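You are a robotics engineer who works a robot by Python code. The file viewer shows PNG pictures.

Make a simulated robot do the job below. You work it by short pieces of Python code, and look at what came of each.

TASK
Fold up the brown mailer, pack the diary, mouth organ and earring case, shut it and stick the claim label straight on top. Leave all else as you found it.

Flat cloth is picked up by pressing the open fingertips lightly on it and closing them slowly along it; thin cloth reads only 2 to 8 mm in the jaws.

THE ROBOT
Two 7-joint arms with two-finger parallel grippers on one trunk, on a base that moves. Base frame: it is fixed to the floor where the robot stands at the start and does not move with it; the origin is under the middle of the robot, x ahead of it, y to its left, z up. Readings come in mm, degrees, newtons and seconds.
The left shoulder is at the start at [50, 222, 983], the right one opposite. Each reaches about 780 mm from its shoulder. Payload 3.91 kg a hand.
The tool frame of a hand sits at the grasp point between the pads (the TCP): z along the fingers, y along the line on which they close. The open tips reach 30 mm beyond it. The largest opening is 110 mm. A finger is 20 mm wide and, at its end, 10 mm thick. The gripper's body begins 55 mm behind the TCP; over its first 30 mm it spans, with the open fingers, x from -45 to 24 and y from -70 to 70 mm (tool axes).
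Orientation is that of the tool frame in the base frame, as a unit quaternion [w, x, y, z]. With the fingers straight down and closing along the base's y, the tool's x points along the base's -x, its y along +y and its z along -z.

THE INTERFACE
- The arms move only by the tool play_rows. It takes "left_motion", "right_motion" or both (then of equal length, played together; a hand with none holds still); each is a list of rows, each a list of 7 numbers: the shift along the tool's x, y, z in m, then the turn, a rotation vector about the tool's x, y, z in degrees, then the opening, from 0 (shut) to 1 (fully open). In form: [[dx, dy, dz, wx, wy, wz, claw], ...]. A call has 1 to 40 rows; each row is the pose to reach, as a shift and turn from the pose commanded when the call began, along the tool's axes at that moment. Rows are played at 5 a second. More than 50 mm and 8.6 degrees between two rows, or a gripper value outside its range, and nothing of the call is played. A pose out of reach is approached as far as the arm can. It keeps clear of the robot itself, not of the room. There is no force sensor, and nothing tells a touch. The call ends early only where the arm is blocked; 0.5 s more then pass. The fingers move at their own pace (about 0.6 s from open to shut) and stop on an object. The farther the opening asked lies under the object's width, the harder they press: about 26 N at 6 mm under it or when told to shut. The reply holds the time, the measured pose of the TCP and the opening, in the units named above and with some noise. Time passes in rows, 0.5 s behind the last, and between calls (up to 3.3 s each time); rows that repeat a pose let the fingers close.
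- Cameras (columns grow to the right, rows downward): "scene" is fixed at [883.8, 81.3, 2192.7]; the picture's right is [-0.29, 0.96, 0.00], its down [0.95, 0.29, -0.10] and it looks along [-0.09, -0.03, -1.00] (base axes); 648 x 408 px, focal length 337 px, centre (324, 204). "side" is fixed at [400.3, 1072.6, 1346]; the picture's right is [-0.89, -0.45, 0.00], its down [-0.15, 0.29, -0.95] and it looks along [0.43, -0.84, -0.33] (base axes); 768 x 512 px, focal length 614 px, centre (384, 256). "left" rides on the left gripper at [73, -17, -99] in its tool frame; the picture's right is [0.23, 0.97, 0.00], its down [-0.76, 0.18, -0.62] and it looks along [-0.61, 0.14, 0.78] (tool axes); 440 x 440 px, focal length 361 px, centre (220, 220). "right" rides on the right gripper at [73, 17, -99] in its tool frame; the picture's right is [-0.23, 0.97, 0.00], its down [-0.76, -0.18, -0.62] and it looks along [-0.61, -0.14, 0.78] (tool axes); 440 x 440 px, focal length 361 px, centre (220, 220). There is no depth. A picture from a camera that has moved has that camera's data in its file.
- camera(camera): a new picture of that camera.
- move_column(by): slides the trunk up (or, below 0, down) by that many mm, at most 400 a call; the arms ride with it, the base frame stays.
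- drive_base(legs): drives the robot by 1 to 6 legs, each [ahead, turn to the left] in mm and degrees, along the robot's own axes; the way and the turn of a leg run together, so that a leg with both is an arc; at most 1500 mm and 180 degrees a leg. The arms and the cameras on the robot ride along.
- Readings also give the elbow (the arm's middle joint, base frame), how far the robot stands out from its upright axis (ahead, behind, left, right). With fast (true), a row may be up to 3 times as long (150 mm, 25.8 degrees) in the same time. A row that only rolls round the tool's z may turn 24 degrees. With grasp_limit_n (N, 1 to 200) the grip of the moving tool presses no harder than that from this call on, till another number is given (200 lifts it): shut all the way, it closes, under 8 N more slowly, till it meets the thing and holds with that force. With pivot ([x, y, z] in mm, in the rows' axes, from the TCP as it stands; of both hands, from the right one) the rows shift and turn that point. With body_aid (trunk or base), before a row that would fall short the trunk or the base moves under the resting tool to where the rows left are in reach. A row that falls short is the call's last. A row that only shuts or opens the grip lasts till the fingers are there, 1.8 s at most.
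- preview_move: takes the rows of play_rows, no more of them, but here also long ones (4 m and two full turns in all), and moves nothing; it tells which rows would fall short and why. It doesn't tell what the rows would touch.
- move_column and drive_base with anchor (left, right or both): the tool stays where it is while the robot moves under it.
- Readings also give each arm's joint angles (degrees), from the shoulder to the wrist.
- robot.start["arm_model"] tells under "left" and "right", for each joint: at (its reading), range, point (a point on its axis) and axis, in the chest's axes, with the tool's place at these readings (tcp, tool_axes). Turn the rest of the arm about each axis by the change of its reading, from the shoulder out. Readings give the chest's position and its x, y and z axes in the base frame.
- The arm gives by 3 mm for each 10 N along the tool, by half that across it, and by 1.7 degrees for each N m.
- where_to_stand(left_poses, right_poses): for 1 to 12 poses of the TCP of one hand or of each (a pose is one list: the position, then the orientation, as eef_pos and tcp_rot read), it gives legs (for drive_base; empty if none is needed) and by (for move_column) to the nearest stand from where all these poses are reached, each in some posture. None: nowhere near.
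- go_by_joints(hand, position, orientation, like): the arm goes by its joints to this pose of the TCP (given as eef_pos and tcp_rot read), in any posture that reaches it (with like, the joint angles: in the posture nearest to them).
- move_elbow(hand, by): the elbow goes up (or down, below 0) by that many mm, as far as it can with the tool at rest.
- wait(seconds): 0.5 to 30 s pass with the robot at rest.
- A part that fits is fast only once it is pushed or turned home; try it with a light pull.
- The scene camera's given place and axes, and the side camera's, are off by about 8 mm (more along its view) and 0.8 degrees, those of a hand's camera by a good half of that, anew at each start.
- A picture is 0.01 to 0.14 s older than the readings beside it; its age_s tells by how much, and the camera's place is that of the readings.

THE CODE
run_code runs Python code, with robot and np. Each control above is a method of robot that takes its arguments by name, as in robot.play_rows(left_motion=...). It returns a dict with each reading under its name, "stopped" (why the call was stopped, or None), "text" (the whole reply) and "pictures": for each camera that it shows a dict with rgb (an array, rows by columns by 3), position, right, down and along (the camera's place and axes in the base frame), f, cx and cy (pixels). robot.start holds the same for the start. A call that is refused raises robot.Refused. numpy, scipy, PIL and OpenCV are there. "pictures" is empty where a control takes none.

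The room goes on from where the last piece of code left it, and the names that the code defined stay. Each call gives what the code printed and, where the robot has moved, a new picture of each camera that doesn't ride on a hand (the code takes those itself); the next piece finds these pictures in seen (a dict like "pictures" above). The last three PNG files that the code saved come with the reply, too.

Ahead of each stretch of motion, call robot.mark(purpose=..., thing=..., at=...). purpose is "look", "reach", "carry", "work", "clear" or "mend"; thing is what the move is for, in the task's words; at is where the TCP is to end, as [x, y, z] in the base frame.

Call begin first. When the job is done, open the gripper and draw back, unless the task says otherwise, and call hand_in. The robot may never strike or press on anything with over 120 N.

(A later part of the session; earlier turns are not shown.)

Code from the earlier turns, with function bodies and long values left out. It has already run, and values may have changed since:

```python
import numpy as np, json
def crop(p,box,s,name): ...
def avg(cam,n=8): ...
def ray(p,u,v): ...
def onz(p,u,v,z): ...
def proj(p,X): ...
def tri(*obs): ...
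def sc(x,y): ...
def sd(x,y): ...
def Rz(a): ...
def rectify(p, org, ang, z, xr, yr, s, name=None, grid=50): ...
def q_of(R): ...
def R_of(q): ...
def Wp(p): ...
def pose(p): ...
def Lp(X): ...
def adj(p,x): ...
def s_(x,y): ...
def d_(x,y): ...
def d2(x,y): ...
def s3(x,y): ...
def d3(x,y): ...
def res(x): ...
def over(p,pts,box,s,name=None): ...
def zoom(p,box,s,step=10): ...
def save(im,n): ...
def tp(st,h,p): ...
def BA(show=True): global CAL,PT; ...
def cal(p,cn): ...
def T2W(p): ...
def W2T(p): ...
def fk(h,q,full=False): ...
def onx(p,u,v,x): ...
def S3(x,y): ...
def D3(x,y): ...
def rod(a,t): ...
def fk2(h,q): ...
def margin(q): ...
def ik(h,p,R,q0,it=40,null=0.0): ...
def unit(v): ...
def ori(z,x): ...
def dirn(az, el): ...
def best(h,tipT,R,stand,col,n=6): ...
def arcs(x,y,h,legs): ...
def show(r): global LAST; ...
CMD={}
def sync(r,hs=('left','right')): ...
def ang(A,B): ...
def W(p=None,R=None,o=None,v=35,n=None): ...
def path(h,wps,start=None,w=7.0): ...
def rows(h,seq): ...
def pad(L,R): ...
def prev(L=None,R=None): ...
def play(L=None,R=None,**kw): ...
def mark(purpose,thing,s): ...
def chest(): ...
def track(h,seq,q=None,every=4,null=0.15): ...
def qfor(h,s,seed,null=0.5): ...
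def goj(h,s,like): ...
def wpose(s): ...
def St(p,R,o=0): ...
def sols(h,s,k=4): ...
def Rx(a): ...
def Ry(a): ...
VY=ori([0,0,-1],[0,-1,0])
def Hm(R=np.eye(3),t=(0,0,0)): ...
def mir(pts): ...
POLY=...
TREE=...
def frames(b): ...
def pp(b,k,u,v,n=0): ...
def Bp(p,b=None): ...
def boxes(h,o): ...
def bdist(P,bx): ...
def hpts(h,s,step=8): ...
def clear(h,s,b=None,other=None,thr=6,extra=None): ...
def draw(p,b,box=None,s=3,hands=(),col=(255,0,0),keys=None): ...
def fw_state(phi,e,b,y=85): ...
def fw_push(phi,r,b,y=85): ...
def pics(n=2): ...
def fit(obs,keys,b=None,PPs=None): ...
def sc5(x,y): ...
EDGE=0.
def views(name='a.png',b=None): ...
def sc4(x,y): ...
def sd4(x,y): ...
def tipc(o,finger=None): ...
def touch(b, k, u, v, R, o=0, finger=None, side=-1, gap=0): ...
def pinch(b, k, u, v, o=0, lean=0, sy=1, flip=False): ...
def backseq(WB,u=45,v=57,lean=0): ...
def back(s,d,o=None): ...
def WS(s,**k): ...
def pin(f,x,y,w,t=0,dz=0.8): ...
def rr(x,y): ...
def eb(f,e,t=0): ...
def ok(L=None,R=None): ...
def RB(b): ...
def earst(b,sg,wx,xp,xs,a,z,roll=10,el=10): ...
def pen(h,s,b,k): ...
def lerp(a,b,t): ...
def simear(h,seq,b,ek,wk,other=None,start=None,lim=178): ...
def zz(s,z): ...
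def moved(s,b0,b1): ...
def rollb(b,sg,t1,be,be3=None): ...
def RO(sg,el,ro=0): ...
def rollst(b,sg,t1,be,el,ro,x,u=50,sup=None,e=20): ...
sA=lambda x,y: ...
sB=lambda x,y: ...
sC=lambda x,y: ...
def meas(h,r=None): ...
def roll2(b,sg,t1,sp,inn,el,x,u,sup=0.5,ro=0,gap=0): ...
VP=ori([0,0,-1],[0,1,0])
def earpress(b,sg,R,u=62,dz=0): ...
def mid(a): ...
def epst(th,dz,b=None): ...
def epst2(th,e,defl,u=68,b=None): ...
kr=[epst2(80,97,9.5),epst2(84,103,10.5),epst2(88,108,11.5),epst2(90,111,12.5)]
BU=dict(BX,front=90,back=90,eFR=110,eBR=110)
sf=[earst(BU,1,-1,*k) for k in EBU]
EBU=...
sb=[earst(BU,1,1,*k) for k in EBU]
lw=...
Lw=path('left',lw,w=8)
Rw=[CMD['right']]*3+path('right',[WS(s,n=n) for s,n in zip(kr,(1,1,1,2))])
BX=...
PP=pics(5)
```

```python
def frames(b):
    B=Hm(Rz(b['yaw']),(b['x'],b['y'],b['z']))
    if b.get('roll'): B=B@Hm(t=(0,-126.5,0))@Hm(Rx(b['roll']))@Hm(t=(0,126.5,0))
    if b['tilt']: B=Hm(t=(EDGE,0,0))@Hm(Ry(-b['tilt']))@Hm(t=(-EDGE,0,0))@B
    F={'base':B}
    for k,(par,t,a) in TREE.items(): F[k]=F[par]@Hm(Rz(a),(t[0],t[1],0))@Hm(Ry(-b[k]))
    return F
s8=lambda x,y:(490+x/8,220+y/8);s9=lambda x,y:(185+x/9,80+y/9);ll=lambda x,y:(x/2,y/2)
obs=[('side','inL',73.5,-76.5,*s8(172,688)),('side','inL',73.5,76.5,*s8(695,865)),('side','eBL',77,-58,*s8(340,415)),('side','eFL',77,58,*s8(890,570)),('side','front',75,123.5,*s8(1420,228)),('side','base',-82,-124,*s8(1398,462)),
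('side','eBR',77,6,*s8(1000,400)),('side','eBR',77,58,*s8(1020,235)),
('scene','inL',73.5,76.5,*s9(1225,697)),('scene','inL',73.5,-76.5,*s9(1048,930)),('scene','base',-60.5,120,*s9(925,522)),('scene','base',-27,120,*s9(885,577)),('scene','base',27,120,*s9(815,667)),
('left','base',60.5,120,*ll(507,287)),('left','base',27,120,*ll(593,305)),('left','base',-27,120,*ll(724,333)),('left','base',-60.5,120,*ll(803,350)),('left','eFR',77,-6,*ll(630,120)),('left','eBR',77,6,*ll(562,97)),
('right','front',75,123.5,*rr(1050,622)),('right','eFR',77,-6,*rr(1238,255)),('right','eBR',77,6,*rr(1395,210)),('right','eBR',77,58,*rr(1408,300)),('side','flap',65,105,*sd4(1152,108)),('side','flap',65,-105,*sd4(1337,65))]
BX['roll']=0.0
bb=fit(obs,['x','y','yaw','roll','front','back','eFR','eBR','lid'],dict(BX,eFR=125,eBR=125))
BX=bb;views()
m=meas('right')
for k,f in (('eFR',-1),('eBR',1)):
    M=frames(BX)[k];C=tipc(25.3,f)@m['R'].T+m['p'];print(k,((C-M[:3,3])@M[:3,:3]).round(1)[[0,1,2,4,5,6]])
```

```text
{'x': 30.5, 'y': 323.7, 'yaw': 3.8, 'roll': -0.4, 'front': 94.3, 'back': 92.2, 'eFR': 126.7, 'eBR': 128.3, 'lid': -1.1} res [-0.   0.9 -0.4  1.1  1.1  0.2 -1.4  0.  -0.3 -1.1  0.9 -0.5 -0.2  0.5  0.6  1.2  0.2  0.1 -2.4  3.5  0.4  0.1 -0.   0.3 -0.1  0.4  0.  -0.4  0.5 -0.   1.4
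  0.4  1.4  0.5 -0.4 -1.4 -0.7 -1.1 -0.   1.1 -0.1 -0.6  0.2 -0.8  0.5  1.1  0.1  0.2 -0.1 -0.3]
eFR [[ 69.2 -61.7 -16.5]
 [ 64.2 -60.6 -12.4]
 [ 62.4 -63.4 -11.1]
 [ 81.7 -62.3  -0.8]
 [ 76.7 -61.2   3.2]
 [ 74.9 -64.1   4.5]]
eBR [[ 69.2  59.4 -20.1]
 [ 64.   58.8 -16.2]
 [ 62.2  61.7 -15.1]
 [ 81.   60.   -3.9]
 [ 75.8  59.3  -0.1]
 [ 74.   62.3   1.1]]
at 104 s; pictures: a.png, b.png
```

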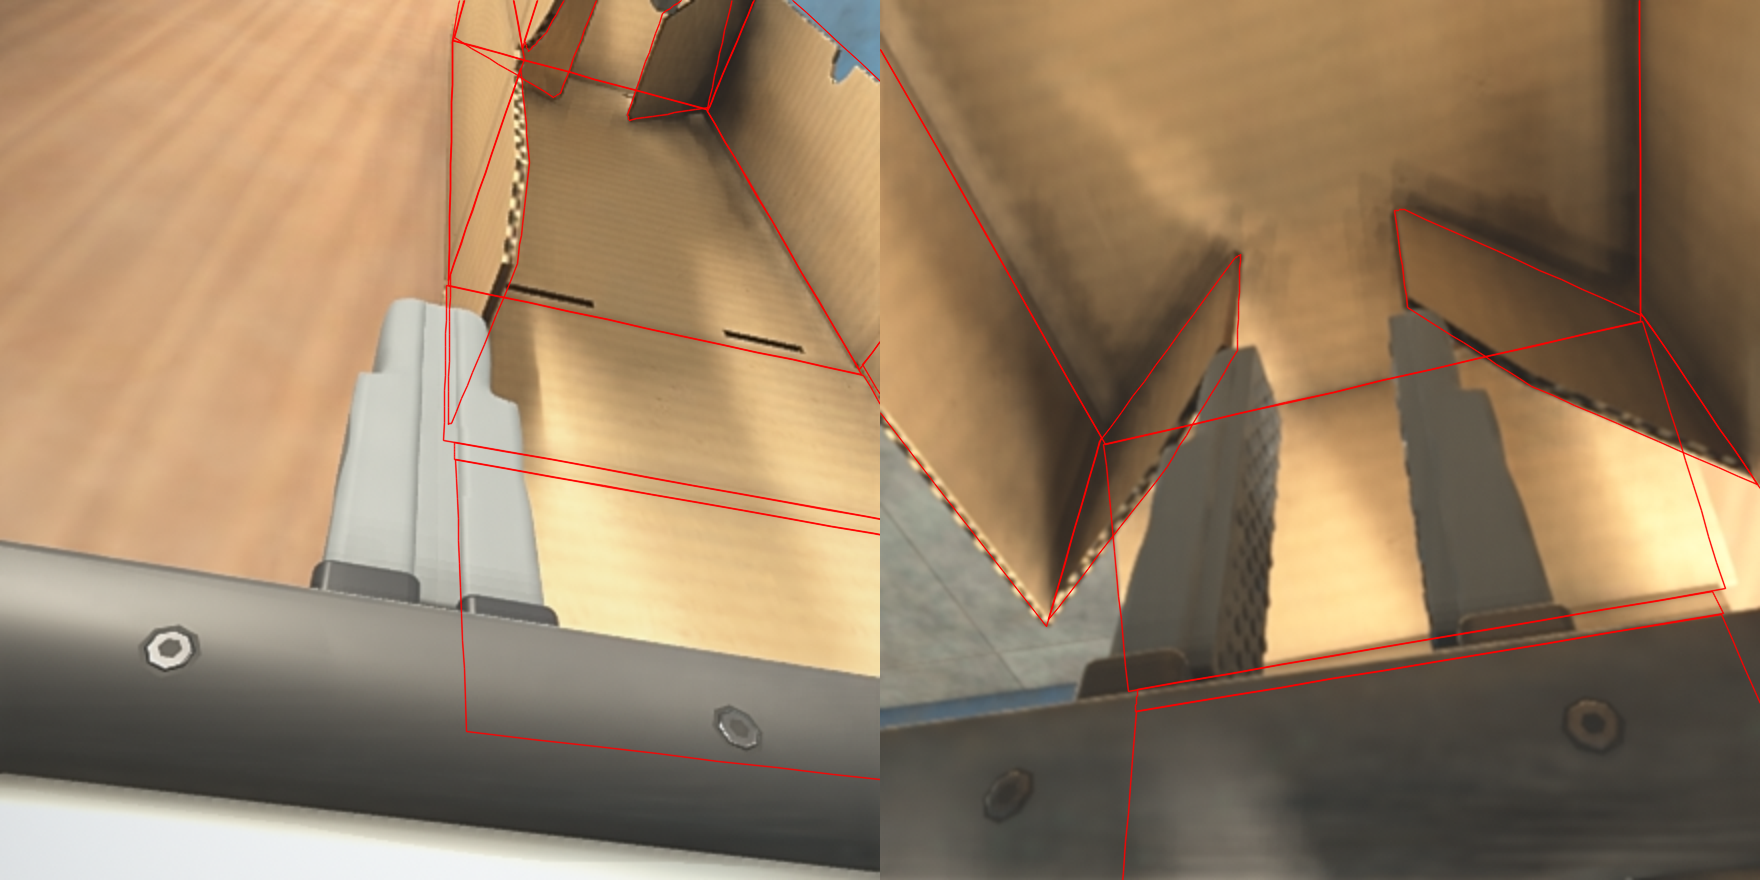

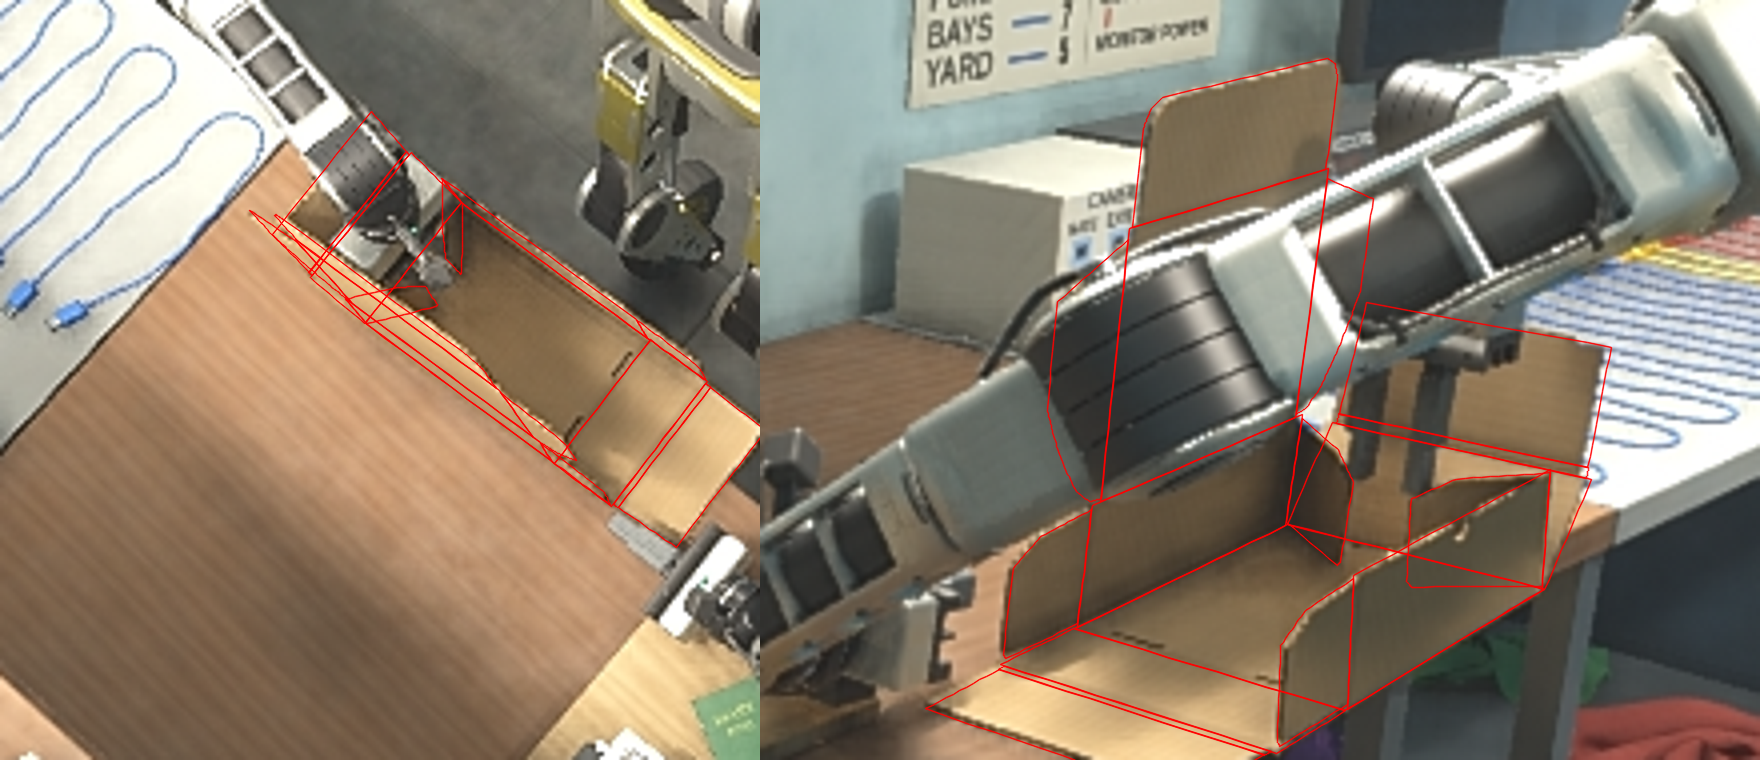

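```python
BX['roll']=0.0
def earseq(wx,d): return [earst(BX,1,wx,k[0]-d,k[1]-d,*k[2:]) for k in EBU]
sb=earseq(1,1.8)
bb=simear('left',sb[2:],BX,'eBL',None,CMD['right'],start=CMD['left'])
Lw=path('left',[WS(sb[2],v=25)]+[WS(s,v=18) for s in sb[3:-1]]+[WS(sb[-1],n=2)])
print(len(Lw))
if ok(Lw):
    mark('work','brown mailer: back-left ear',Lw[-1])
    LAST=play(Lw)
    BX['eBL']=172
PP=pics(3);views()
```

```text
[112.7 509.   52.1] 0 None 92 eBL 0 
[ 98.1 502.   52.1] 30 None 92 eBL 29 
[ 88.5 481.4  52.1] 52 None 92 eBL 60 
[ 85.3 453.1  52.1] 62 None 92 eBL 90 
[ 87.  427.1  52.1] 58 None 92 eBL 118 
[ 92.7 417.5  52.1] 36 None 92 eBL 141 tip-/back:6 fin-/back:6
[ 99.1 417.9  52.1] 17 None 92 eBL 159 tip-/back:3 fin-/back:3
[102.9 418.2  52.1] 6 None 92 eBL 174 tip+/back:5 tip-/back:1 fin+/back:4 fin-/back:1
13
preview 13 rows: every row is in reach
TEXT ["left joints allow a turn about the tool's z of: [70.0, -320.0]"]
left tipT [102.6 419.2  51.3] z [0.06, -0.99, -0.12] x [0.01, -0.12, 0.99] open 7.3 q [49, 48, -88, 73, -5, 58, -128]
right tipT [ 36.2 236.   53.9] z [-0.0, 0.01, -1.0] x [-0.02, 1.0, 0.01] open 24.9 q [66, 31, -86, 110, -112, 89, -13]
t 107.3 stopped None chest [-330.7  312.5  391.2] [210.1, -230.8, -22.4] [-450.0, 32.0] [483.0, 293.0, 488.0, 416.0]
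 err left [-0.3  1.  -0.8] 0.2
at 107 s; pictures: scene, side, a.png, b.png
```

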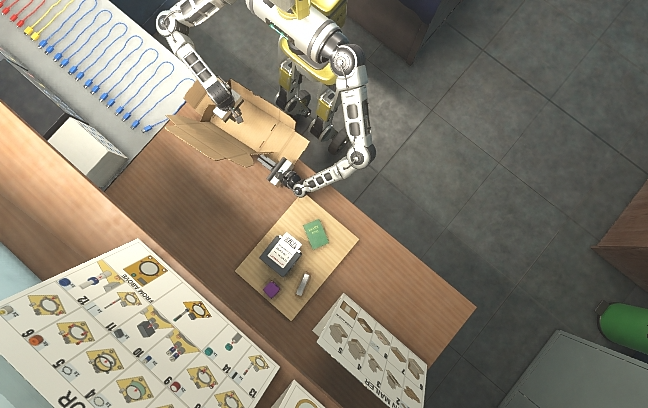

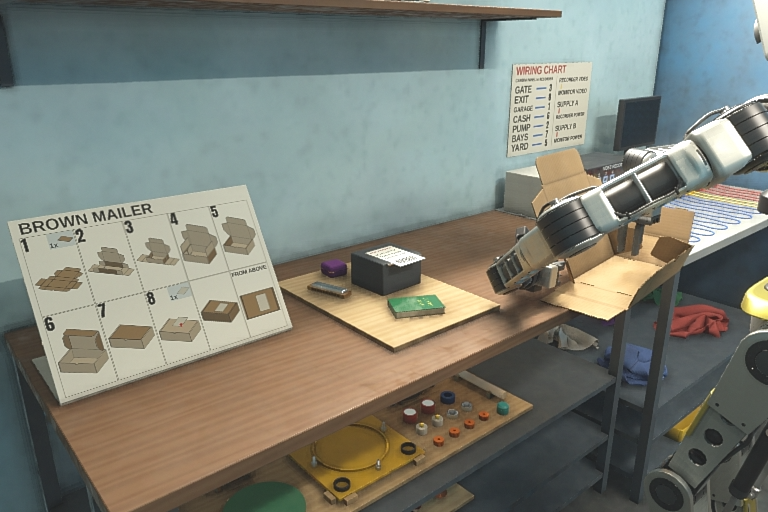

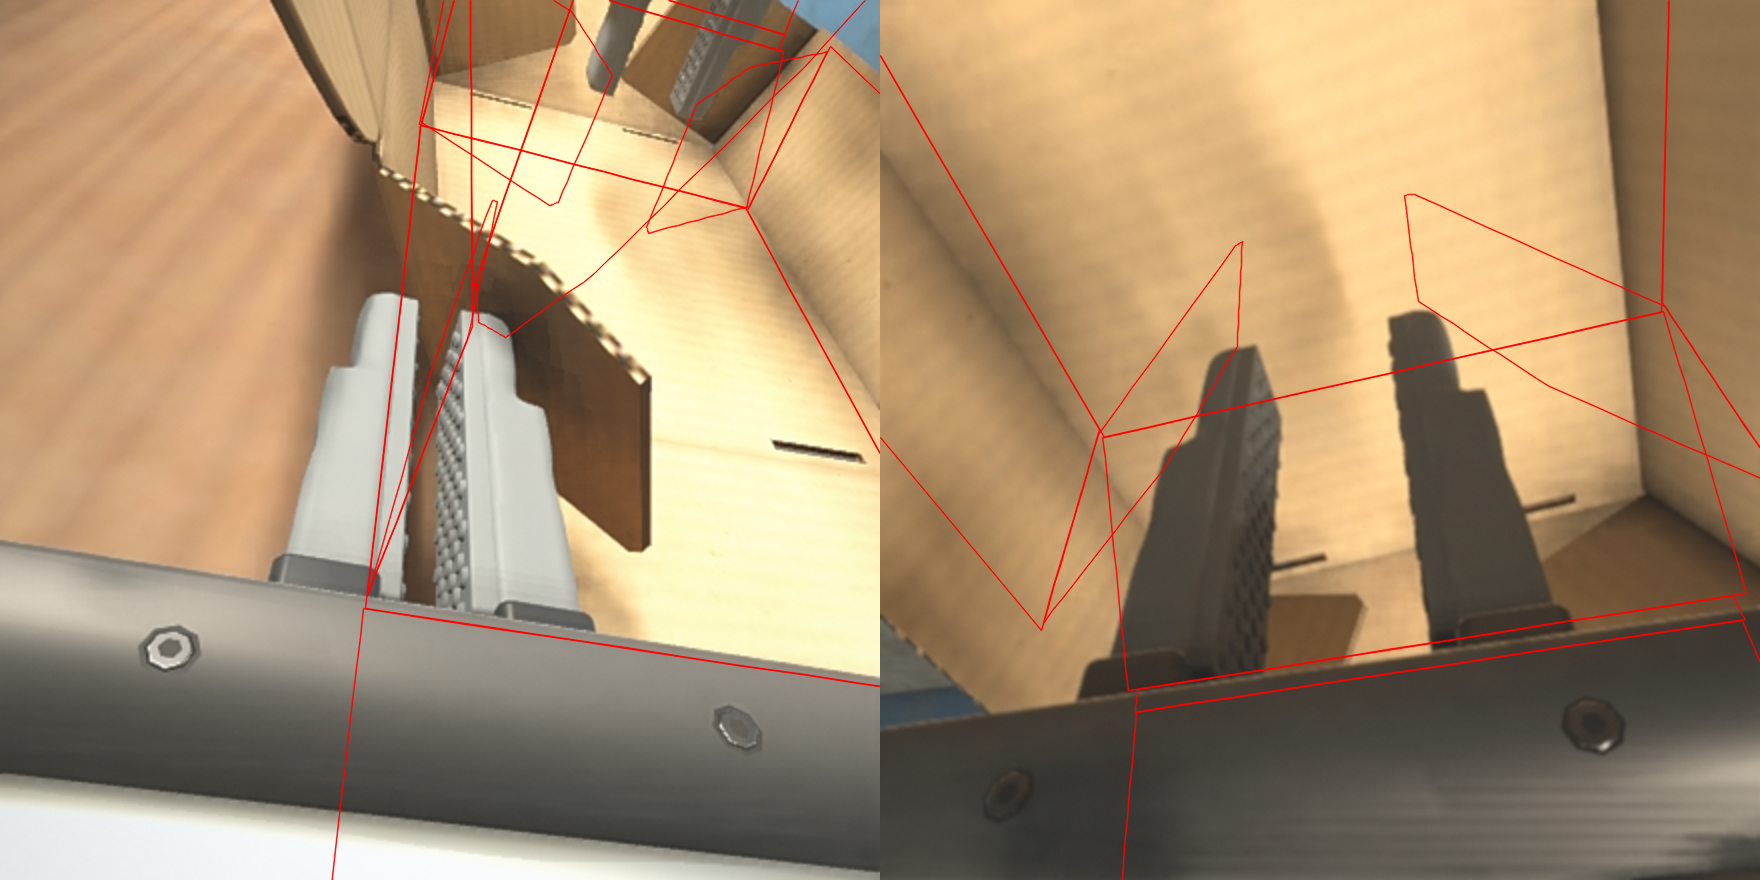

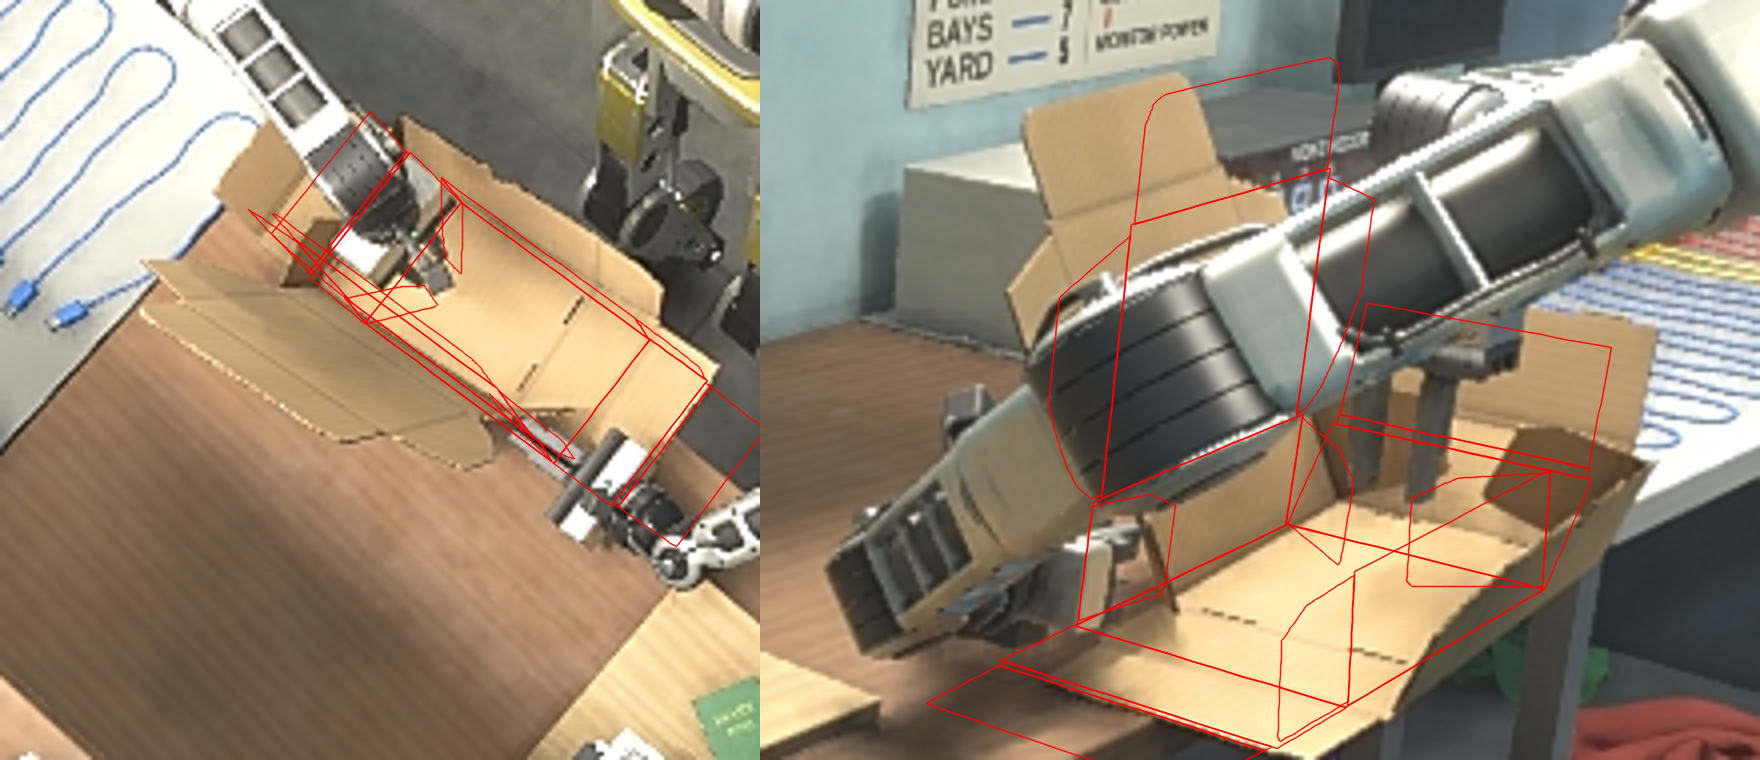

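```python
PP=pics(5)
save(draw(PP['side'],None,(510,190,710,330),8),'a.png');save(draw(PP['scene'],None,(160,70,320,190),9),'b.png');save(np.hstack([draw(PP['left'],None,None,2),draw(PP['right'],None,None,2)]),'c.png')
```

```text
at 107 s; pictures: a.png, b.png, c.png
```

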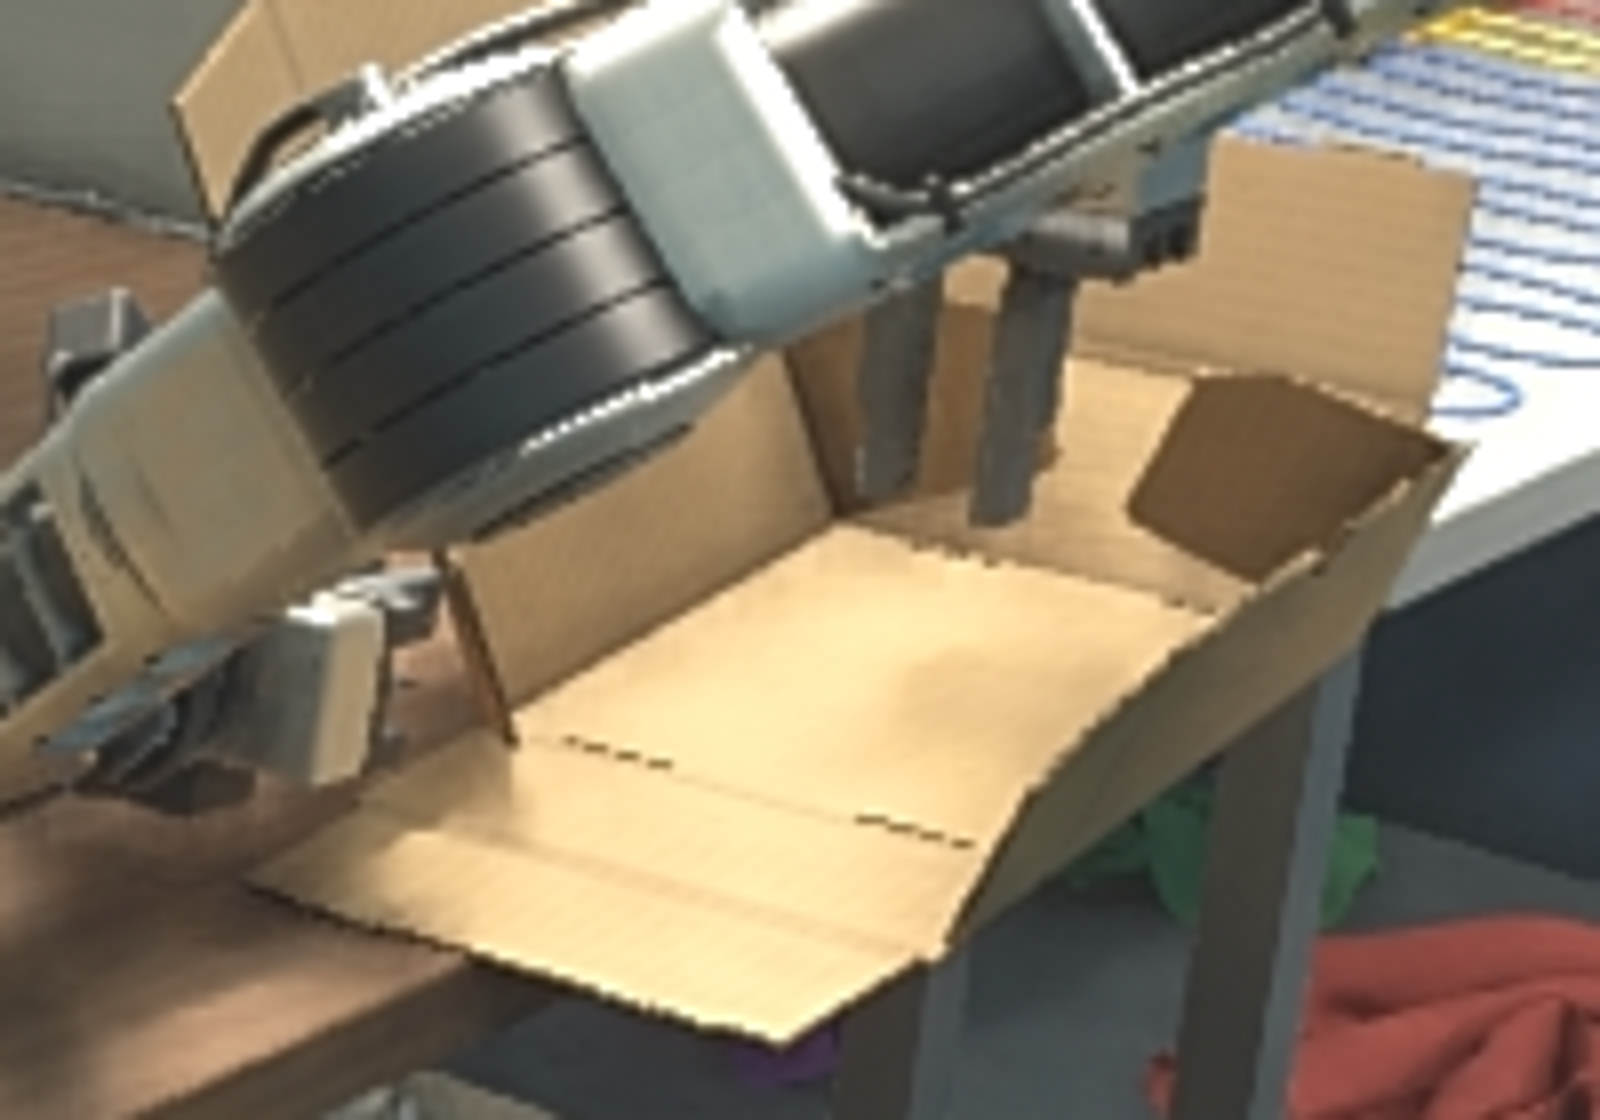

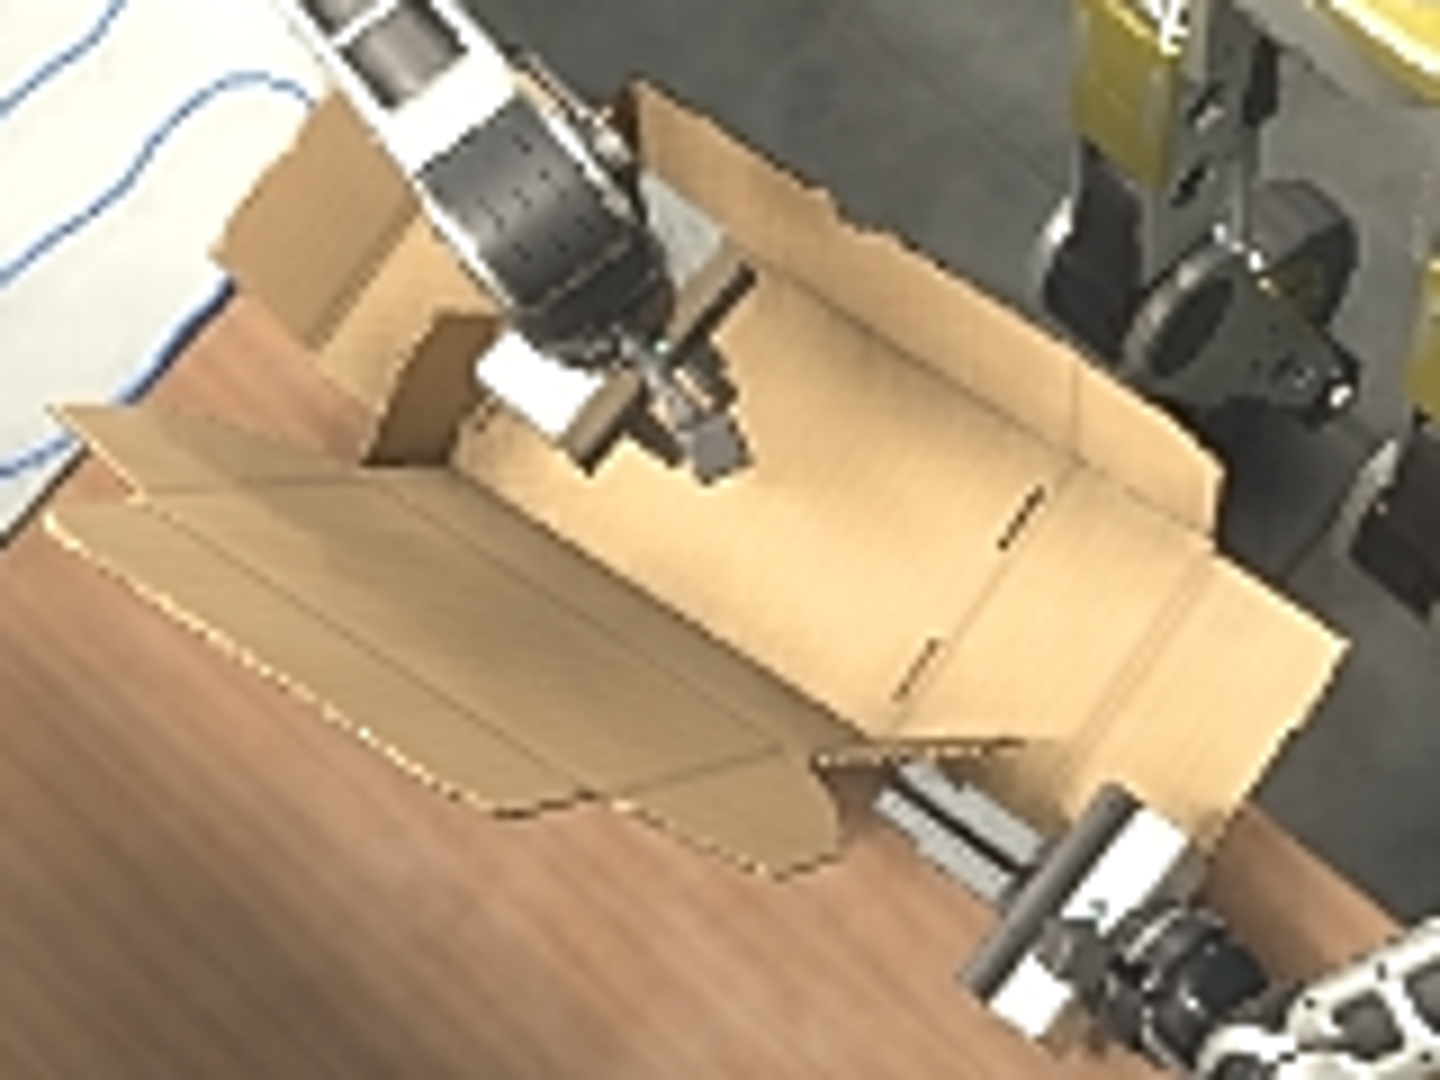

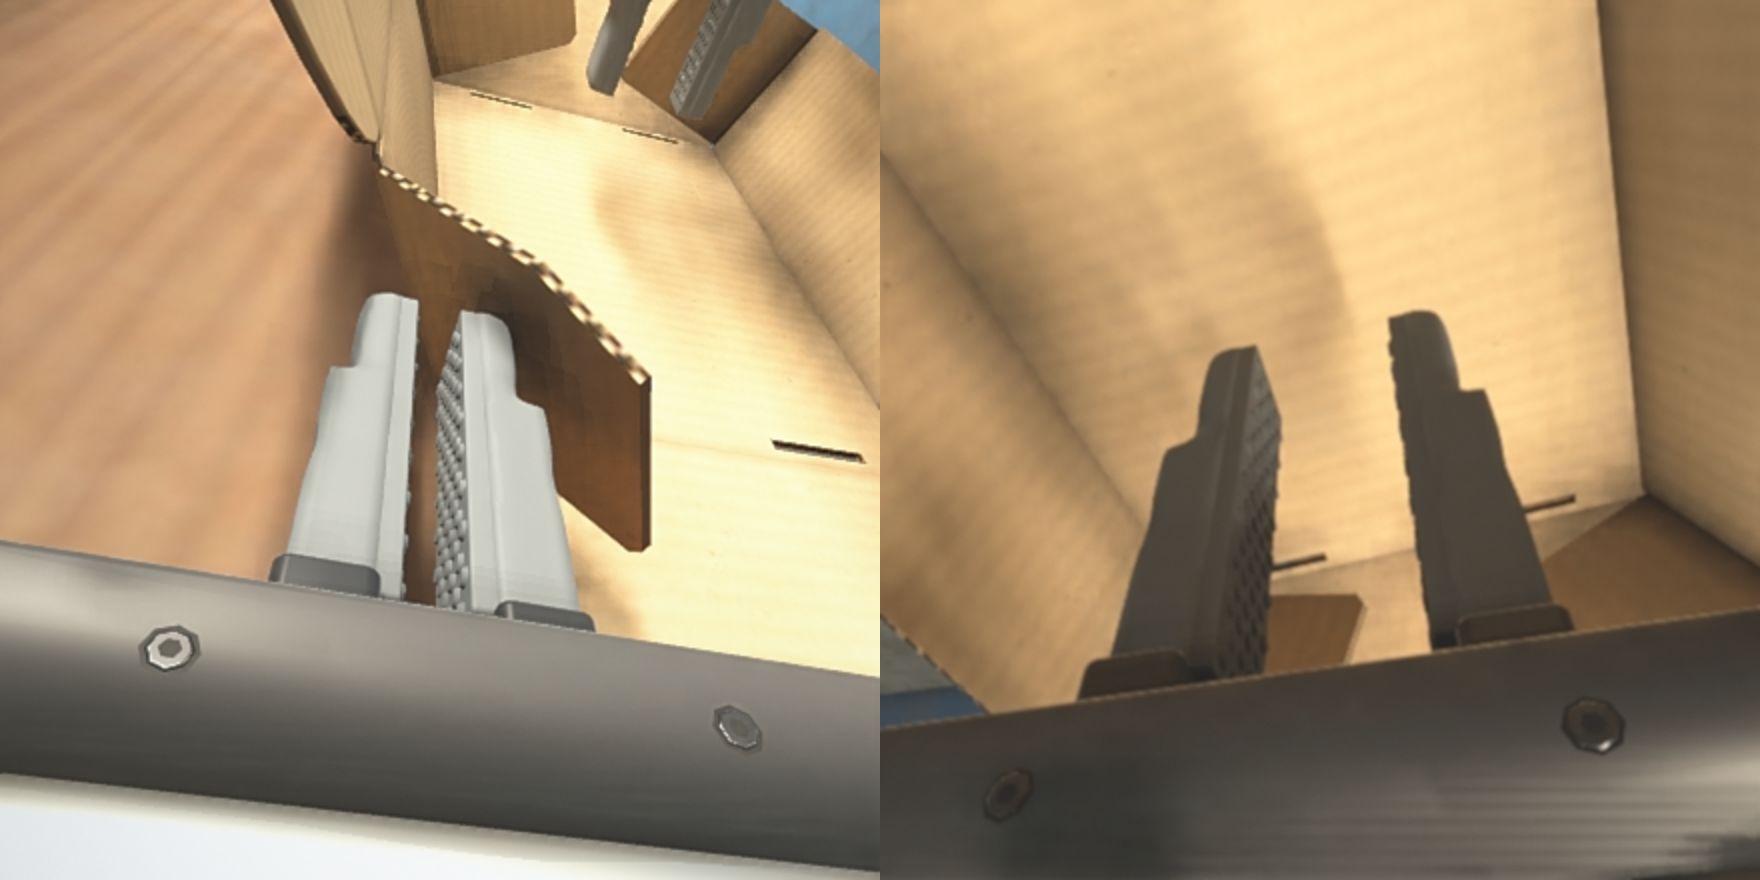

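```python
s8=lambda x,y:(510+x/8,190+y/8);s9=lambda x,y:(160+x/9,70+y/9)
obs=[('side','inL',73.5,-76.5,*s8(240,880)),('side','inL',73.5,76.5,*s8(785,1045)),('side','front',75,123.5,*s8(1468,445)),('side','base',82,-124,*s8(838,520)),('side','eFR',77,-6,*s8(1130,505)),('side','eFR',77,-58,*s8(1195,380)),('side','inR',73.5,-76.5,*s8(1477,178)),
('scene','inL',73.5,76.5,*s9(1350,645)),('scene','base',-60.5,120,*s9(1043,487)),('scene','base',-27,120,*s9(1002,548)),('scene','base',27,120,*s9(935,642)),('scene','base',60.5,120,*s9(895,698)),('scene','front',75,123.5,*s9(638,78)),('scene','eFL',77,58,*s9(1222,470)),('scene','inR',73.5,76.5,*s9(210,255)),('scene','outR',75,82.5,*s9(315,352)),
('scene','wR',67,130,*s9(50,405)),('scene','wL',67,-130,*s9(775,878)),('scene','back',75,-123.5,*s9(365,465)),
('left','base',-27,120,*ll(773,443)),('left','base',-60.5,120,*ll(863,459)),('left','base',60.5,-120,*ll(471,93)),('left','base',-60.5,-120,*ll(678,142)),('left','eBL',77,-58,*ll(648,378)),('left','eBL',77,-6,*ll(648,545)),('left','back',75,123.5,*ll(377,160)),('left','eFR',77,-6,*ll(622,75)),('left','eBR',77,6,*ll(576,35)),('left','front',75,123.5,*ll(817,31)),
('right','base',82,-124,*rr(1645,494)),('right','base',60.5,-120,*rr(1574,497)),('right','base',-27,-120,*rr(1326,557)),('right','eFR',77,-6,*rr(1365,605))]
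print(POLY['wL'][:3],POLY['wR'][:3])
BX=fit(obs,['x','y','yaw','front','back','eFR','eBR','eBL','lid','outR','spR'],dict(BX,x=20,y=250,yaw=8,front=68,back=60,eFR=95,eBR=92,eBL=40));views()
print(clear('left',CMD['left'],BX),'|',clear('right',CMD['right'],BX,thr=25))
```

```text
[(0, -2), (12, -3), (28, -13)] [(0, 2), (12, 3), (28, 13)]
{'x': 25.5, 'y': 250.7, 'yaw': 7.0, 'front': 71.9, 'back': 63.7, 'eFR': 96.4, 'eBR': 98.3, 'eBL': 32.8, 'lid': 1.1, 'outR': 47.2, 'spR': 30.6} res [-0.2  0.1 -0.5 -0.6  0.4 -1.2  0.3  0.4 -0.4  0.4  0.8 -1.4  0.6 -0.2  0.1  0.2  0.2  0.4  0.3  0.1  0.4  0.1  0.3  0.4 -0.7 -0.6 -0.   0.3  0.3  0.1 -0.6
  0.7 -0.4 -0.5 -0.5  0.1 -1.4  0.3  2.7  0.   2.9 -0.4  0.5 -1.9  1.3 -1.3 -0.7 -2.3  0.6  2.2  0.2 -3.4  0.5 -2.4  1.5 -0.   2.9 -4.   1.4 -1.4  1.9 -0.3
 -0.2 -1.   0.8 -1.6]
tip+/eBL:-1 |
at 107 s; pictures: a.png, b.png
```

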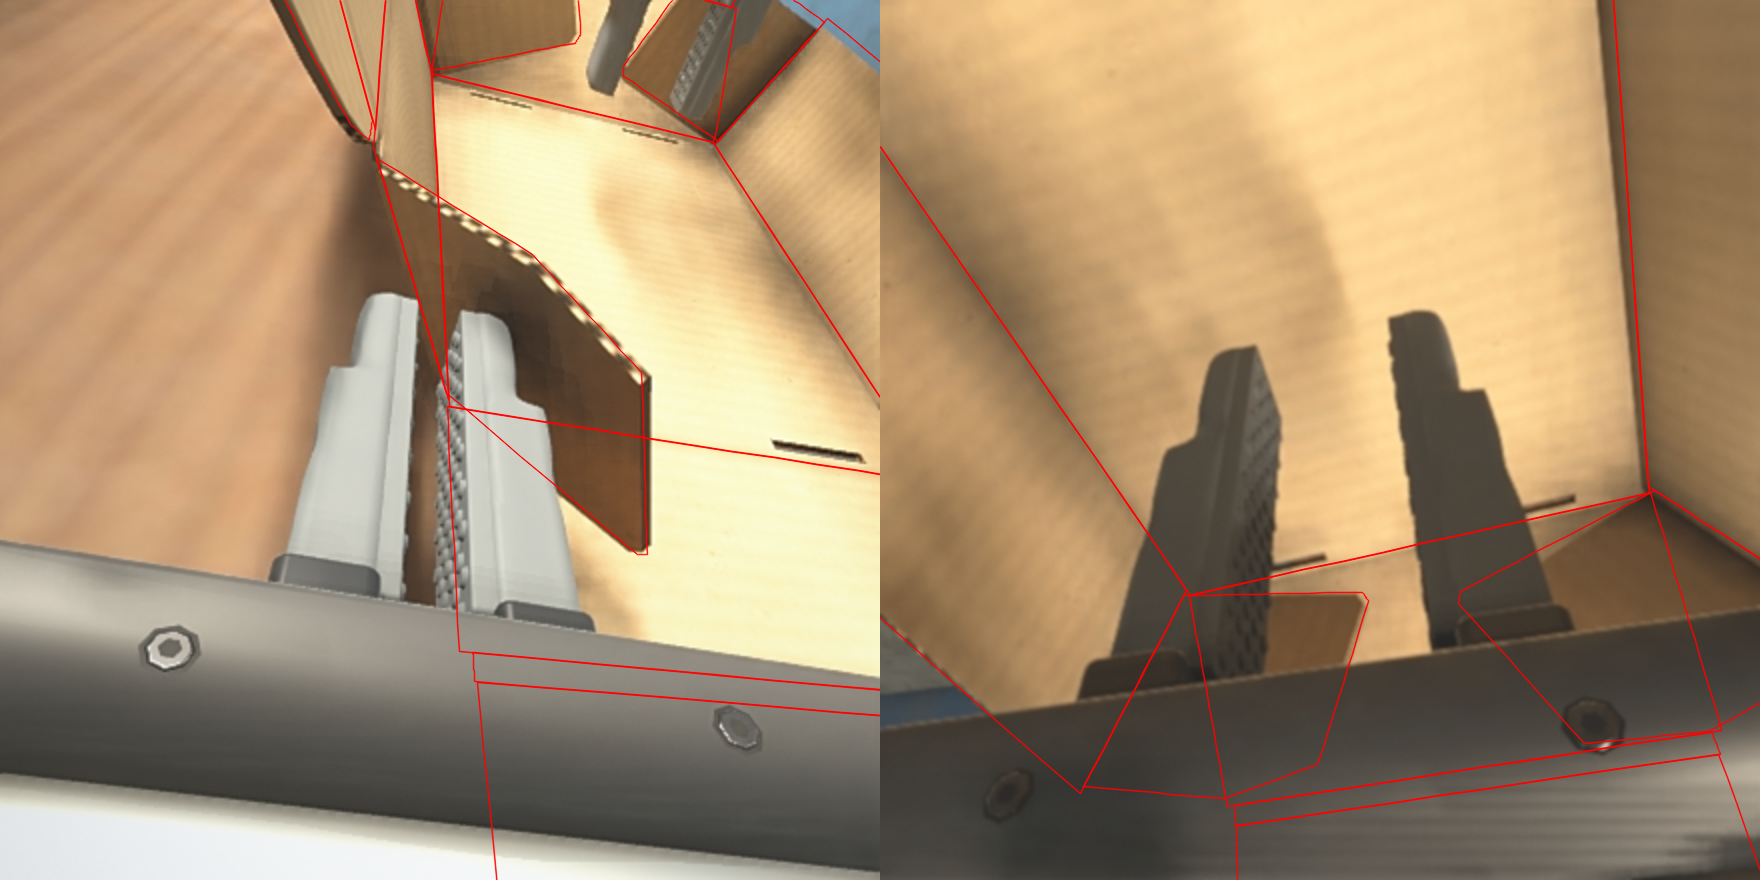

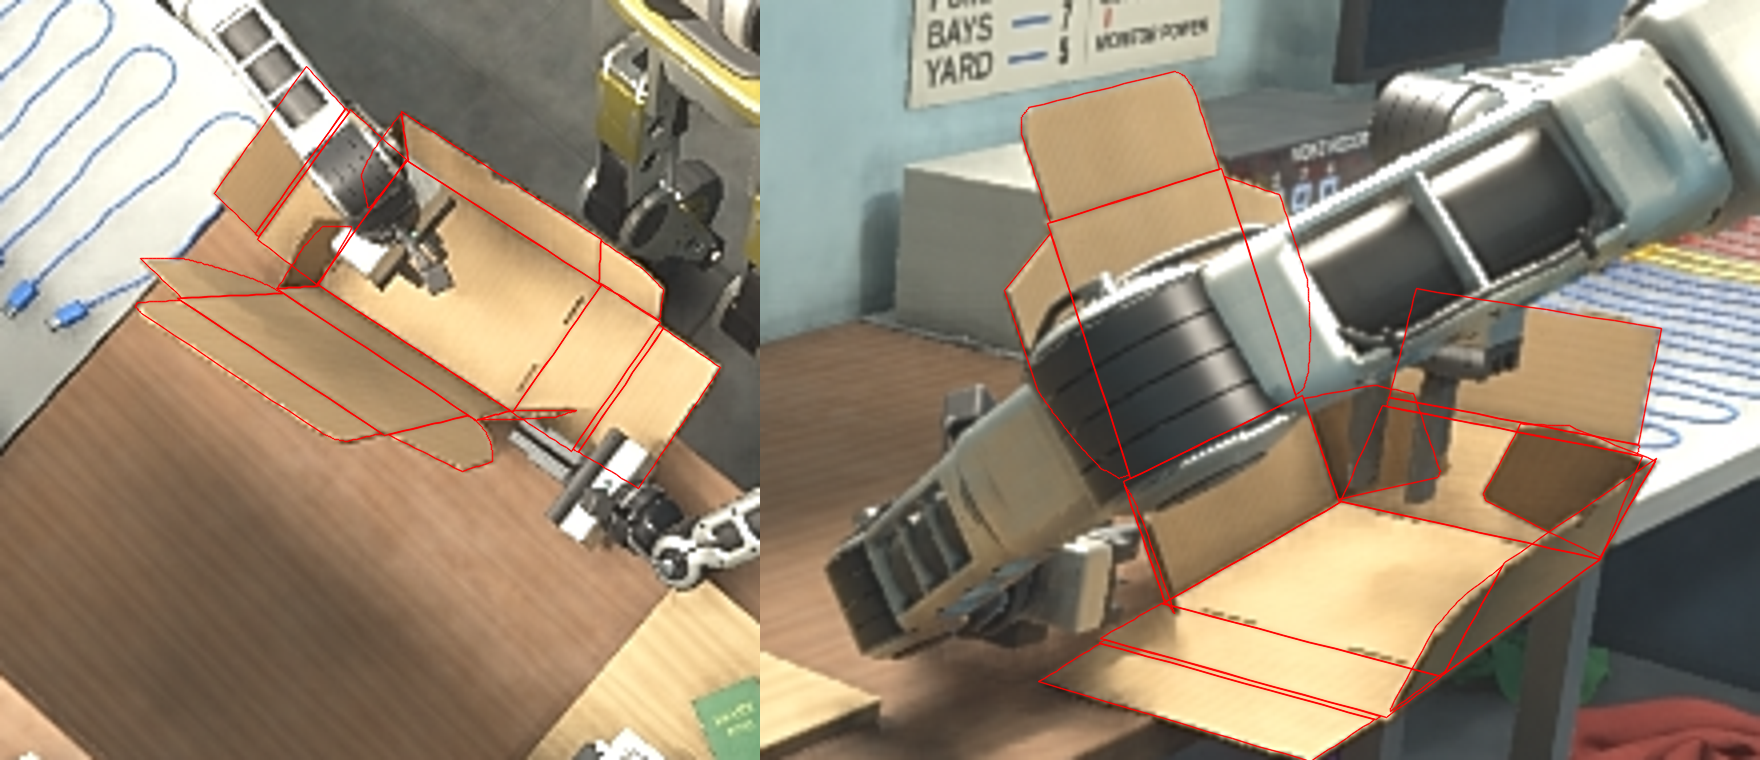

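```python
def earw(b,wx,dp,ds,a,v,el,sg=1):
    k='back' if wx>0 else 'front';bu=dict(b,**{k:90})
    s=earst(bu,sg,wx,82-dp,82+ds,a,v+3.5,0,el)
    M=frames(b)[k]@np.linalg.inv(frames(bu)[k])
    return St((M@[*s['p'],1])[:3],M[:3,:3]@s['R'],s['o'])
EW=[(-12,12,88),(-17,17,76),(-15,15,56),(16,14,50),(38,14,30),(48,14,2),(46,12,-24),(30,6,-34),(14,3,-34),(5,1.5,-34)]
HR=St(Bp([20,5,0])*[1,1,0]+[0,0,-1.5],RB(BX)@VP,70)
print(HR['p'],clear('right',zz(HR,5),BX,thr=12))
sf=[earw(BX,-1,*k,46,9) for k in EW]
bb=simear('left',sf[1:],BX,'eFL',None,HR,start=sf[0])
L0_=CMD['left']
lw=[W(L0_['p']+[-8,42,2],L0_['R'],0,v=30),W(Bp([0,222,54]),lerp(L0_,sf[0],0.55)['R'],0,v=45),WS(sf[0],v=45),WS(sf[1],v=25),WS(sf[2],v=25)]
Lw=path('left',lw,w=8);print(len(Lw))
Rw=path('right',[W(HR['p']+[0,0,16],HR['R'],70,v=25),WS(HR,n=2)])
for i,s in enumerate(Lw): print(s['p'],round(s['o']),clear('left',s,BX,Rw[min(len(Rw)-1,i)],thr=10))
Lw2=path('left',[WS(s,v=18) for s in sf[3:-1]]+[WS(sf[-1],n=2)],start=Lw[-1])
track('left',Lw+Lw2);print(ok(Lw+Lw2,Rw))
```

```text
[ 44.7 258.1  -1.5] tip+/base:1 tip-/base:1 tip+/table:5 tip-/table:5
[-110.4  435.    42. ] 0 None 64 eFL 0 
[-106.   415.4   42.7] 0 None 64 eFL 0 
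[-90.2 411.3  47.6] 30 None 64 eFL 29 
[-77.4 392.7  51.1] 52 None 64 eFL 60 
[-69.3 365.5  52.6] 62 None 64 eFL 90 
[-66.1 339.7  52.6] 58 None 64 eFL 119 
[-69.6 329.2  51.1] 36 None 64 eFL 140 tip+/front:6 fin+/front:6
[-75.8 328.5  49. ] 17 None 64 eFL 158 tip+/front:3 fin+/front:3
[-79.3 328.   47.9] 6 None 64 eFL 174 tip+/front:2 tip-/front:5 fin+/front:2 fin-/front:5
10
[100.6 444.5  53.1] 3 
[ 94.9 460.2  54.1] 0 
[ 74.4 465.9  55.5] 0 
[ 36.9 469.7  56.9] 0 
[ -1.5 471.   57.6] 0 
[-42.6 467.2  54.4] 0 
[-84.8 458.1  48.2] 0 
[-107.1  447.5   43.6] 0 tip-/eFL:10
[-110.4  435.    42. ] 0 tip-/eFL:7
[-106.   415.4   42.7] 0 tip-/eFL:5 fin-/eFL:4
  left 3 [  40.   62.  -84.   87.   -5.   56. -138.] m 34 e 0.0
  left 7 [   5.   73.  -68.  111.   -1.   42. -171.] m 1 e 0.0
  left 11 [  -3.   64.  -53.  113.  -19.   35. -154.] m 18 e 0.0
  left 15 [   2.   56.  -55.  113.  -32.   28. -141.] m 31 e 0.0
  left 19 [   0.   52.  -55.  114.  -39.   25. -137.] m 30 e 0.0
  left 20 [  -1.   52.  -55.  114.  -40.   26. -136.] m 30 e 0.0
preview 21 rows: every row is in reach
True
at 107 s; pictures: scene, side
```

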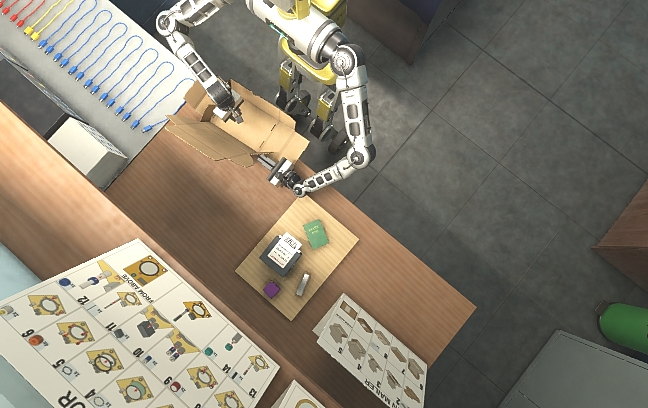

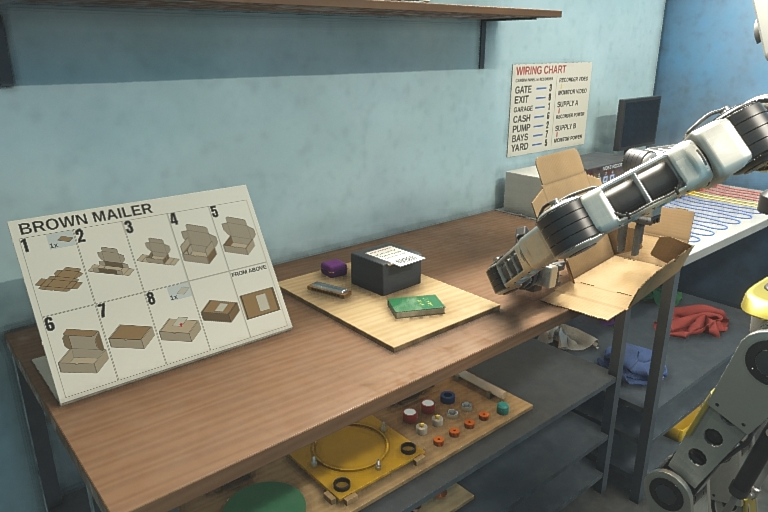

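```python
Lw=path('left',lw[:3],w=8)
if ok(Lw,Rw):
    mark('mend','brown mailer: hold the base, front-left ear',Lw[-1])
    LAST=play(Lw,Rw)
PP=pics(3);views()
```

```text
preview 8 rows: every row is in reach
TEXT ["left joints allow a turn about the tool's z of: [50.0, -360.0]", "right joints allow a turn about the tool's z of: [230.0, -160.0]"]
left tipT [-107.9  447.4   43.2] z [0.17, -0.98, -0.15] x [-0.28, -0.19, 0.94] open 0.0 q [6, 74, -70, 111, -1, 42, -172]
right tipT [ 45.6 257.8   4.2] z [0.0, 0.01, -1.0] x [-0.13, 0.99, 0.01] open 70.1 q [63, 26, -90, 102, -116, 84, -20]
t 110.2 stopped None chest [-330.9  313.5  389.7] [210.1, -230.8, -22.4] [-450.0, 32.0] [435.0, 293.0, 568.0, 386.0]
 err left [-0.8 -0.2 -0.4] 0.2
 err right [ 0.8 -0.3  5.7] 0.7
at 110 s; pictures: scene, side, a.png, b.png
```

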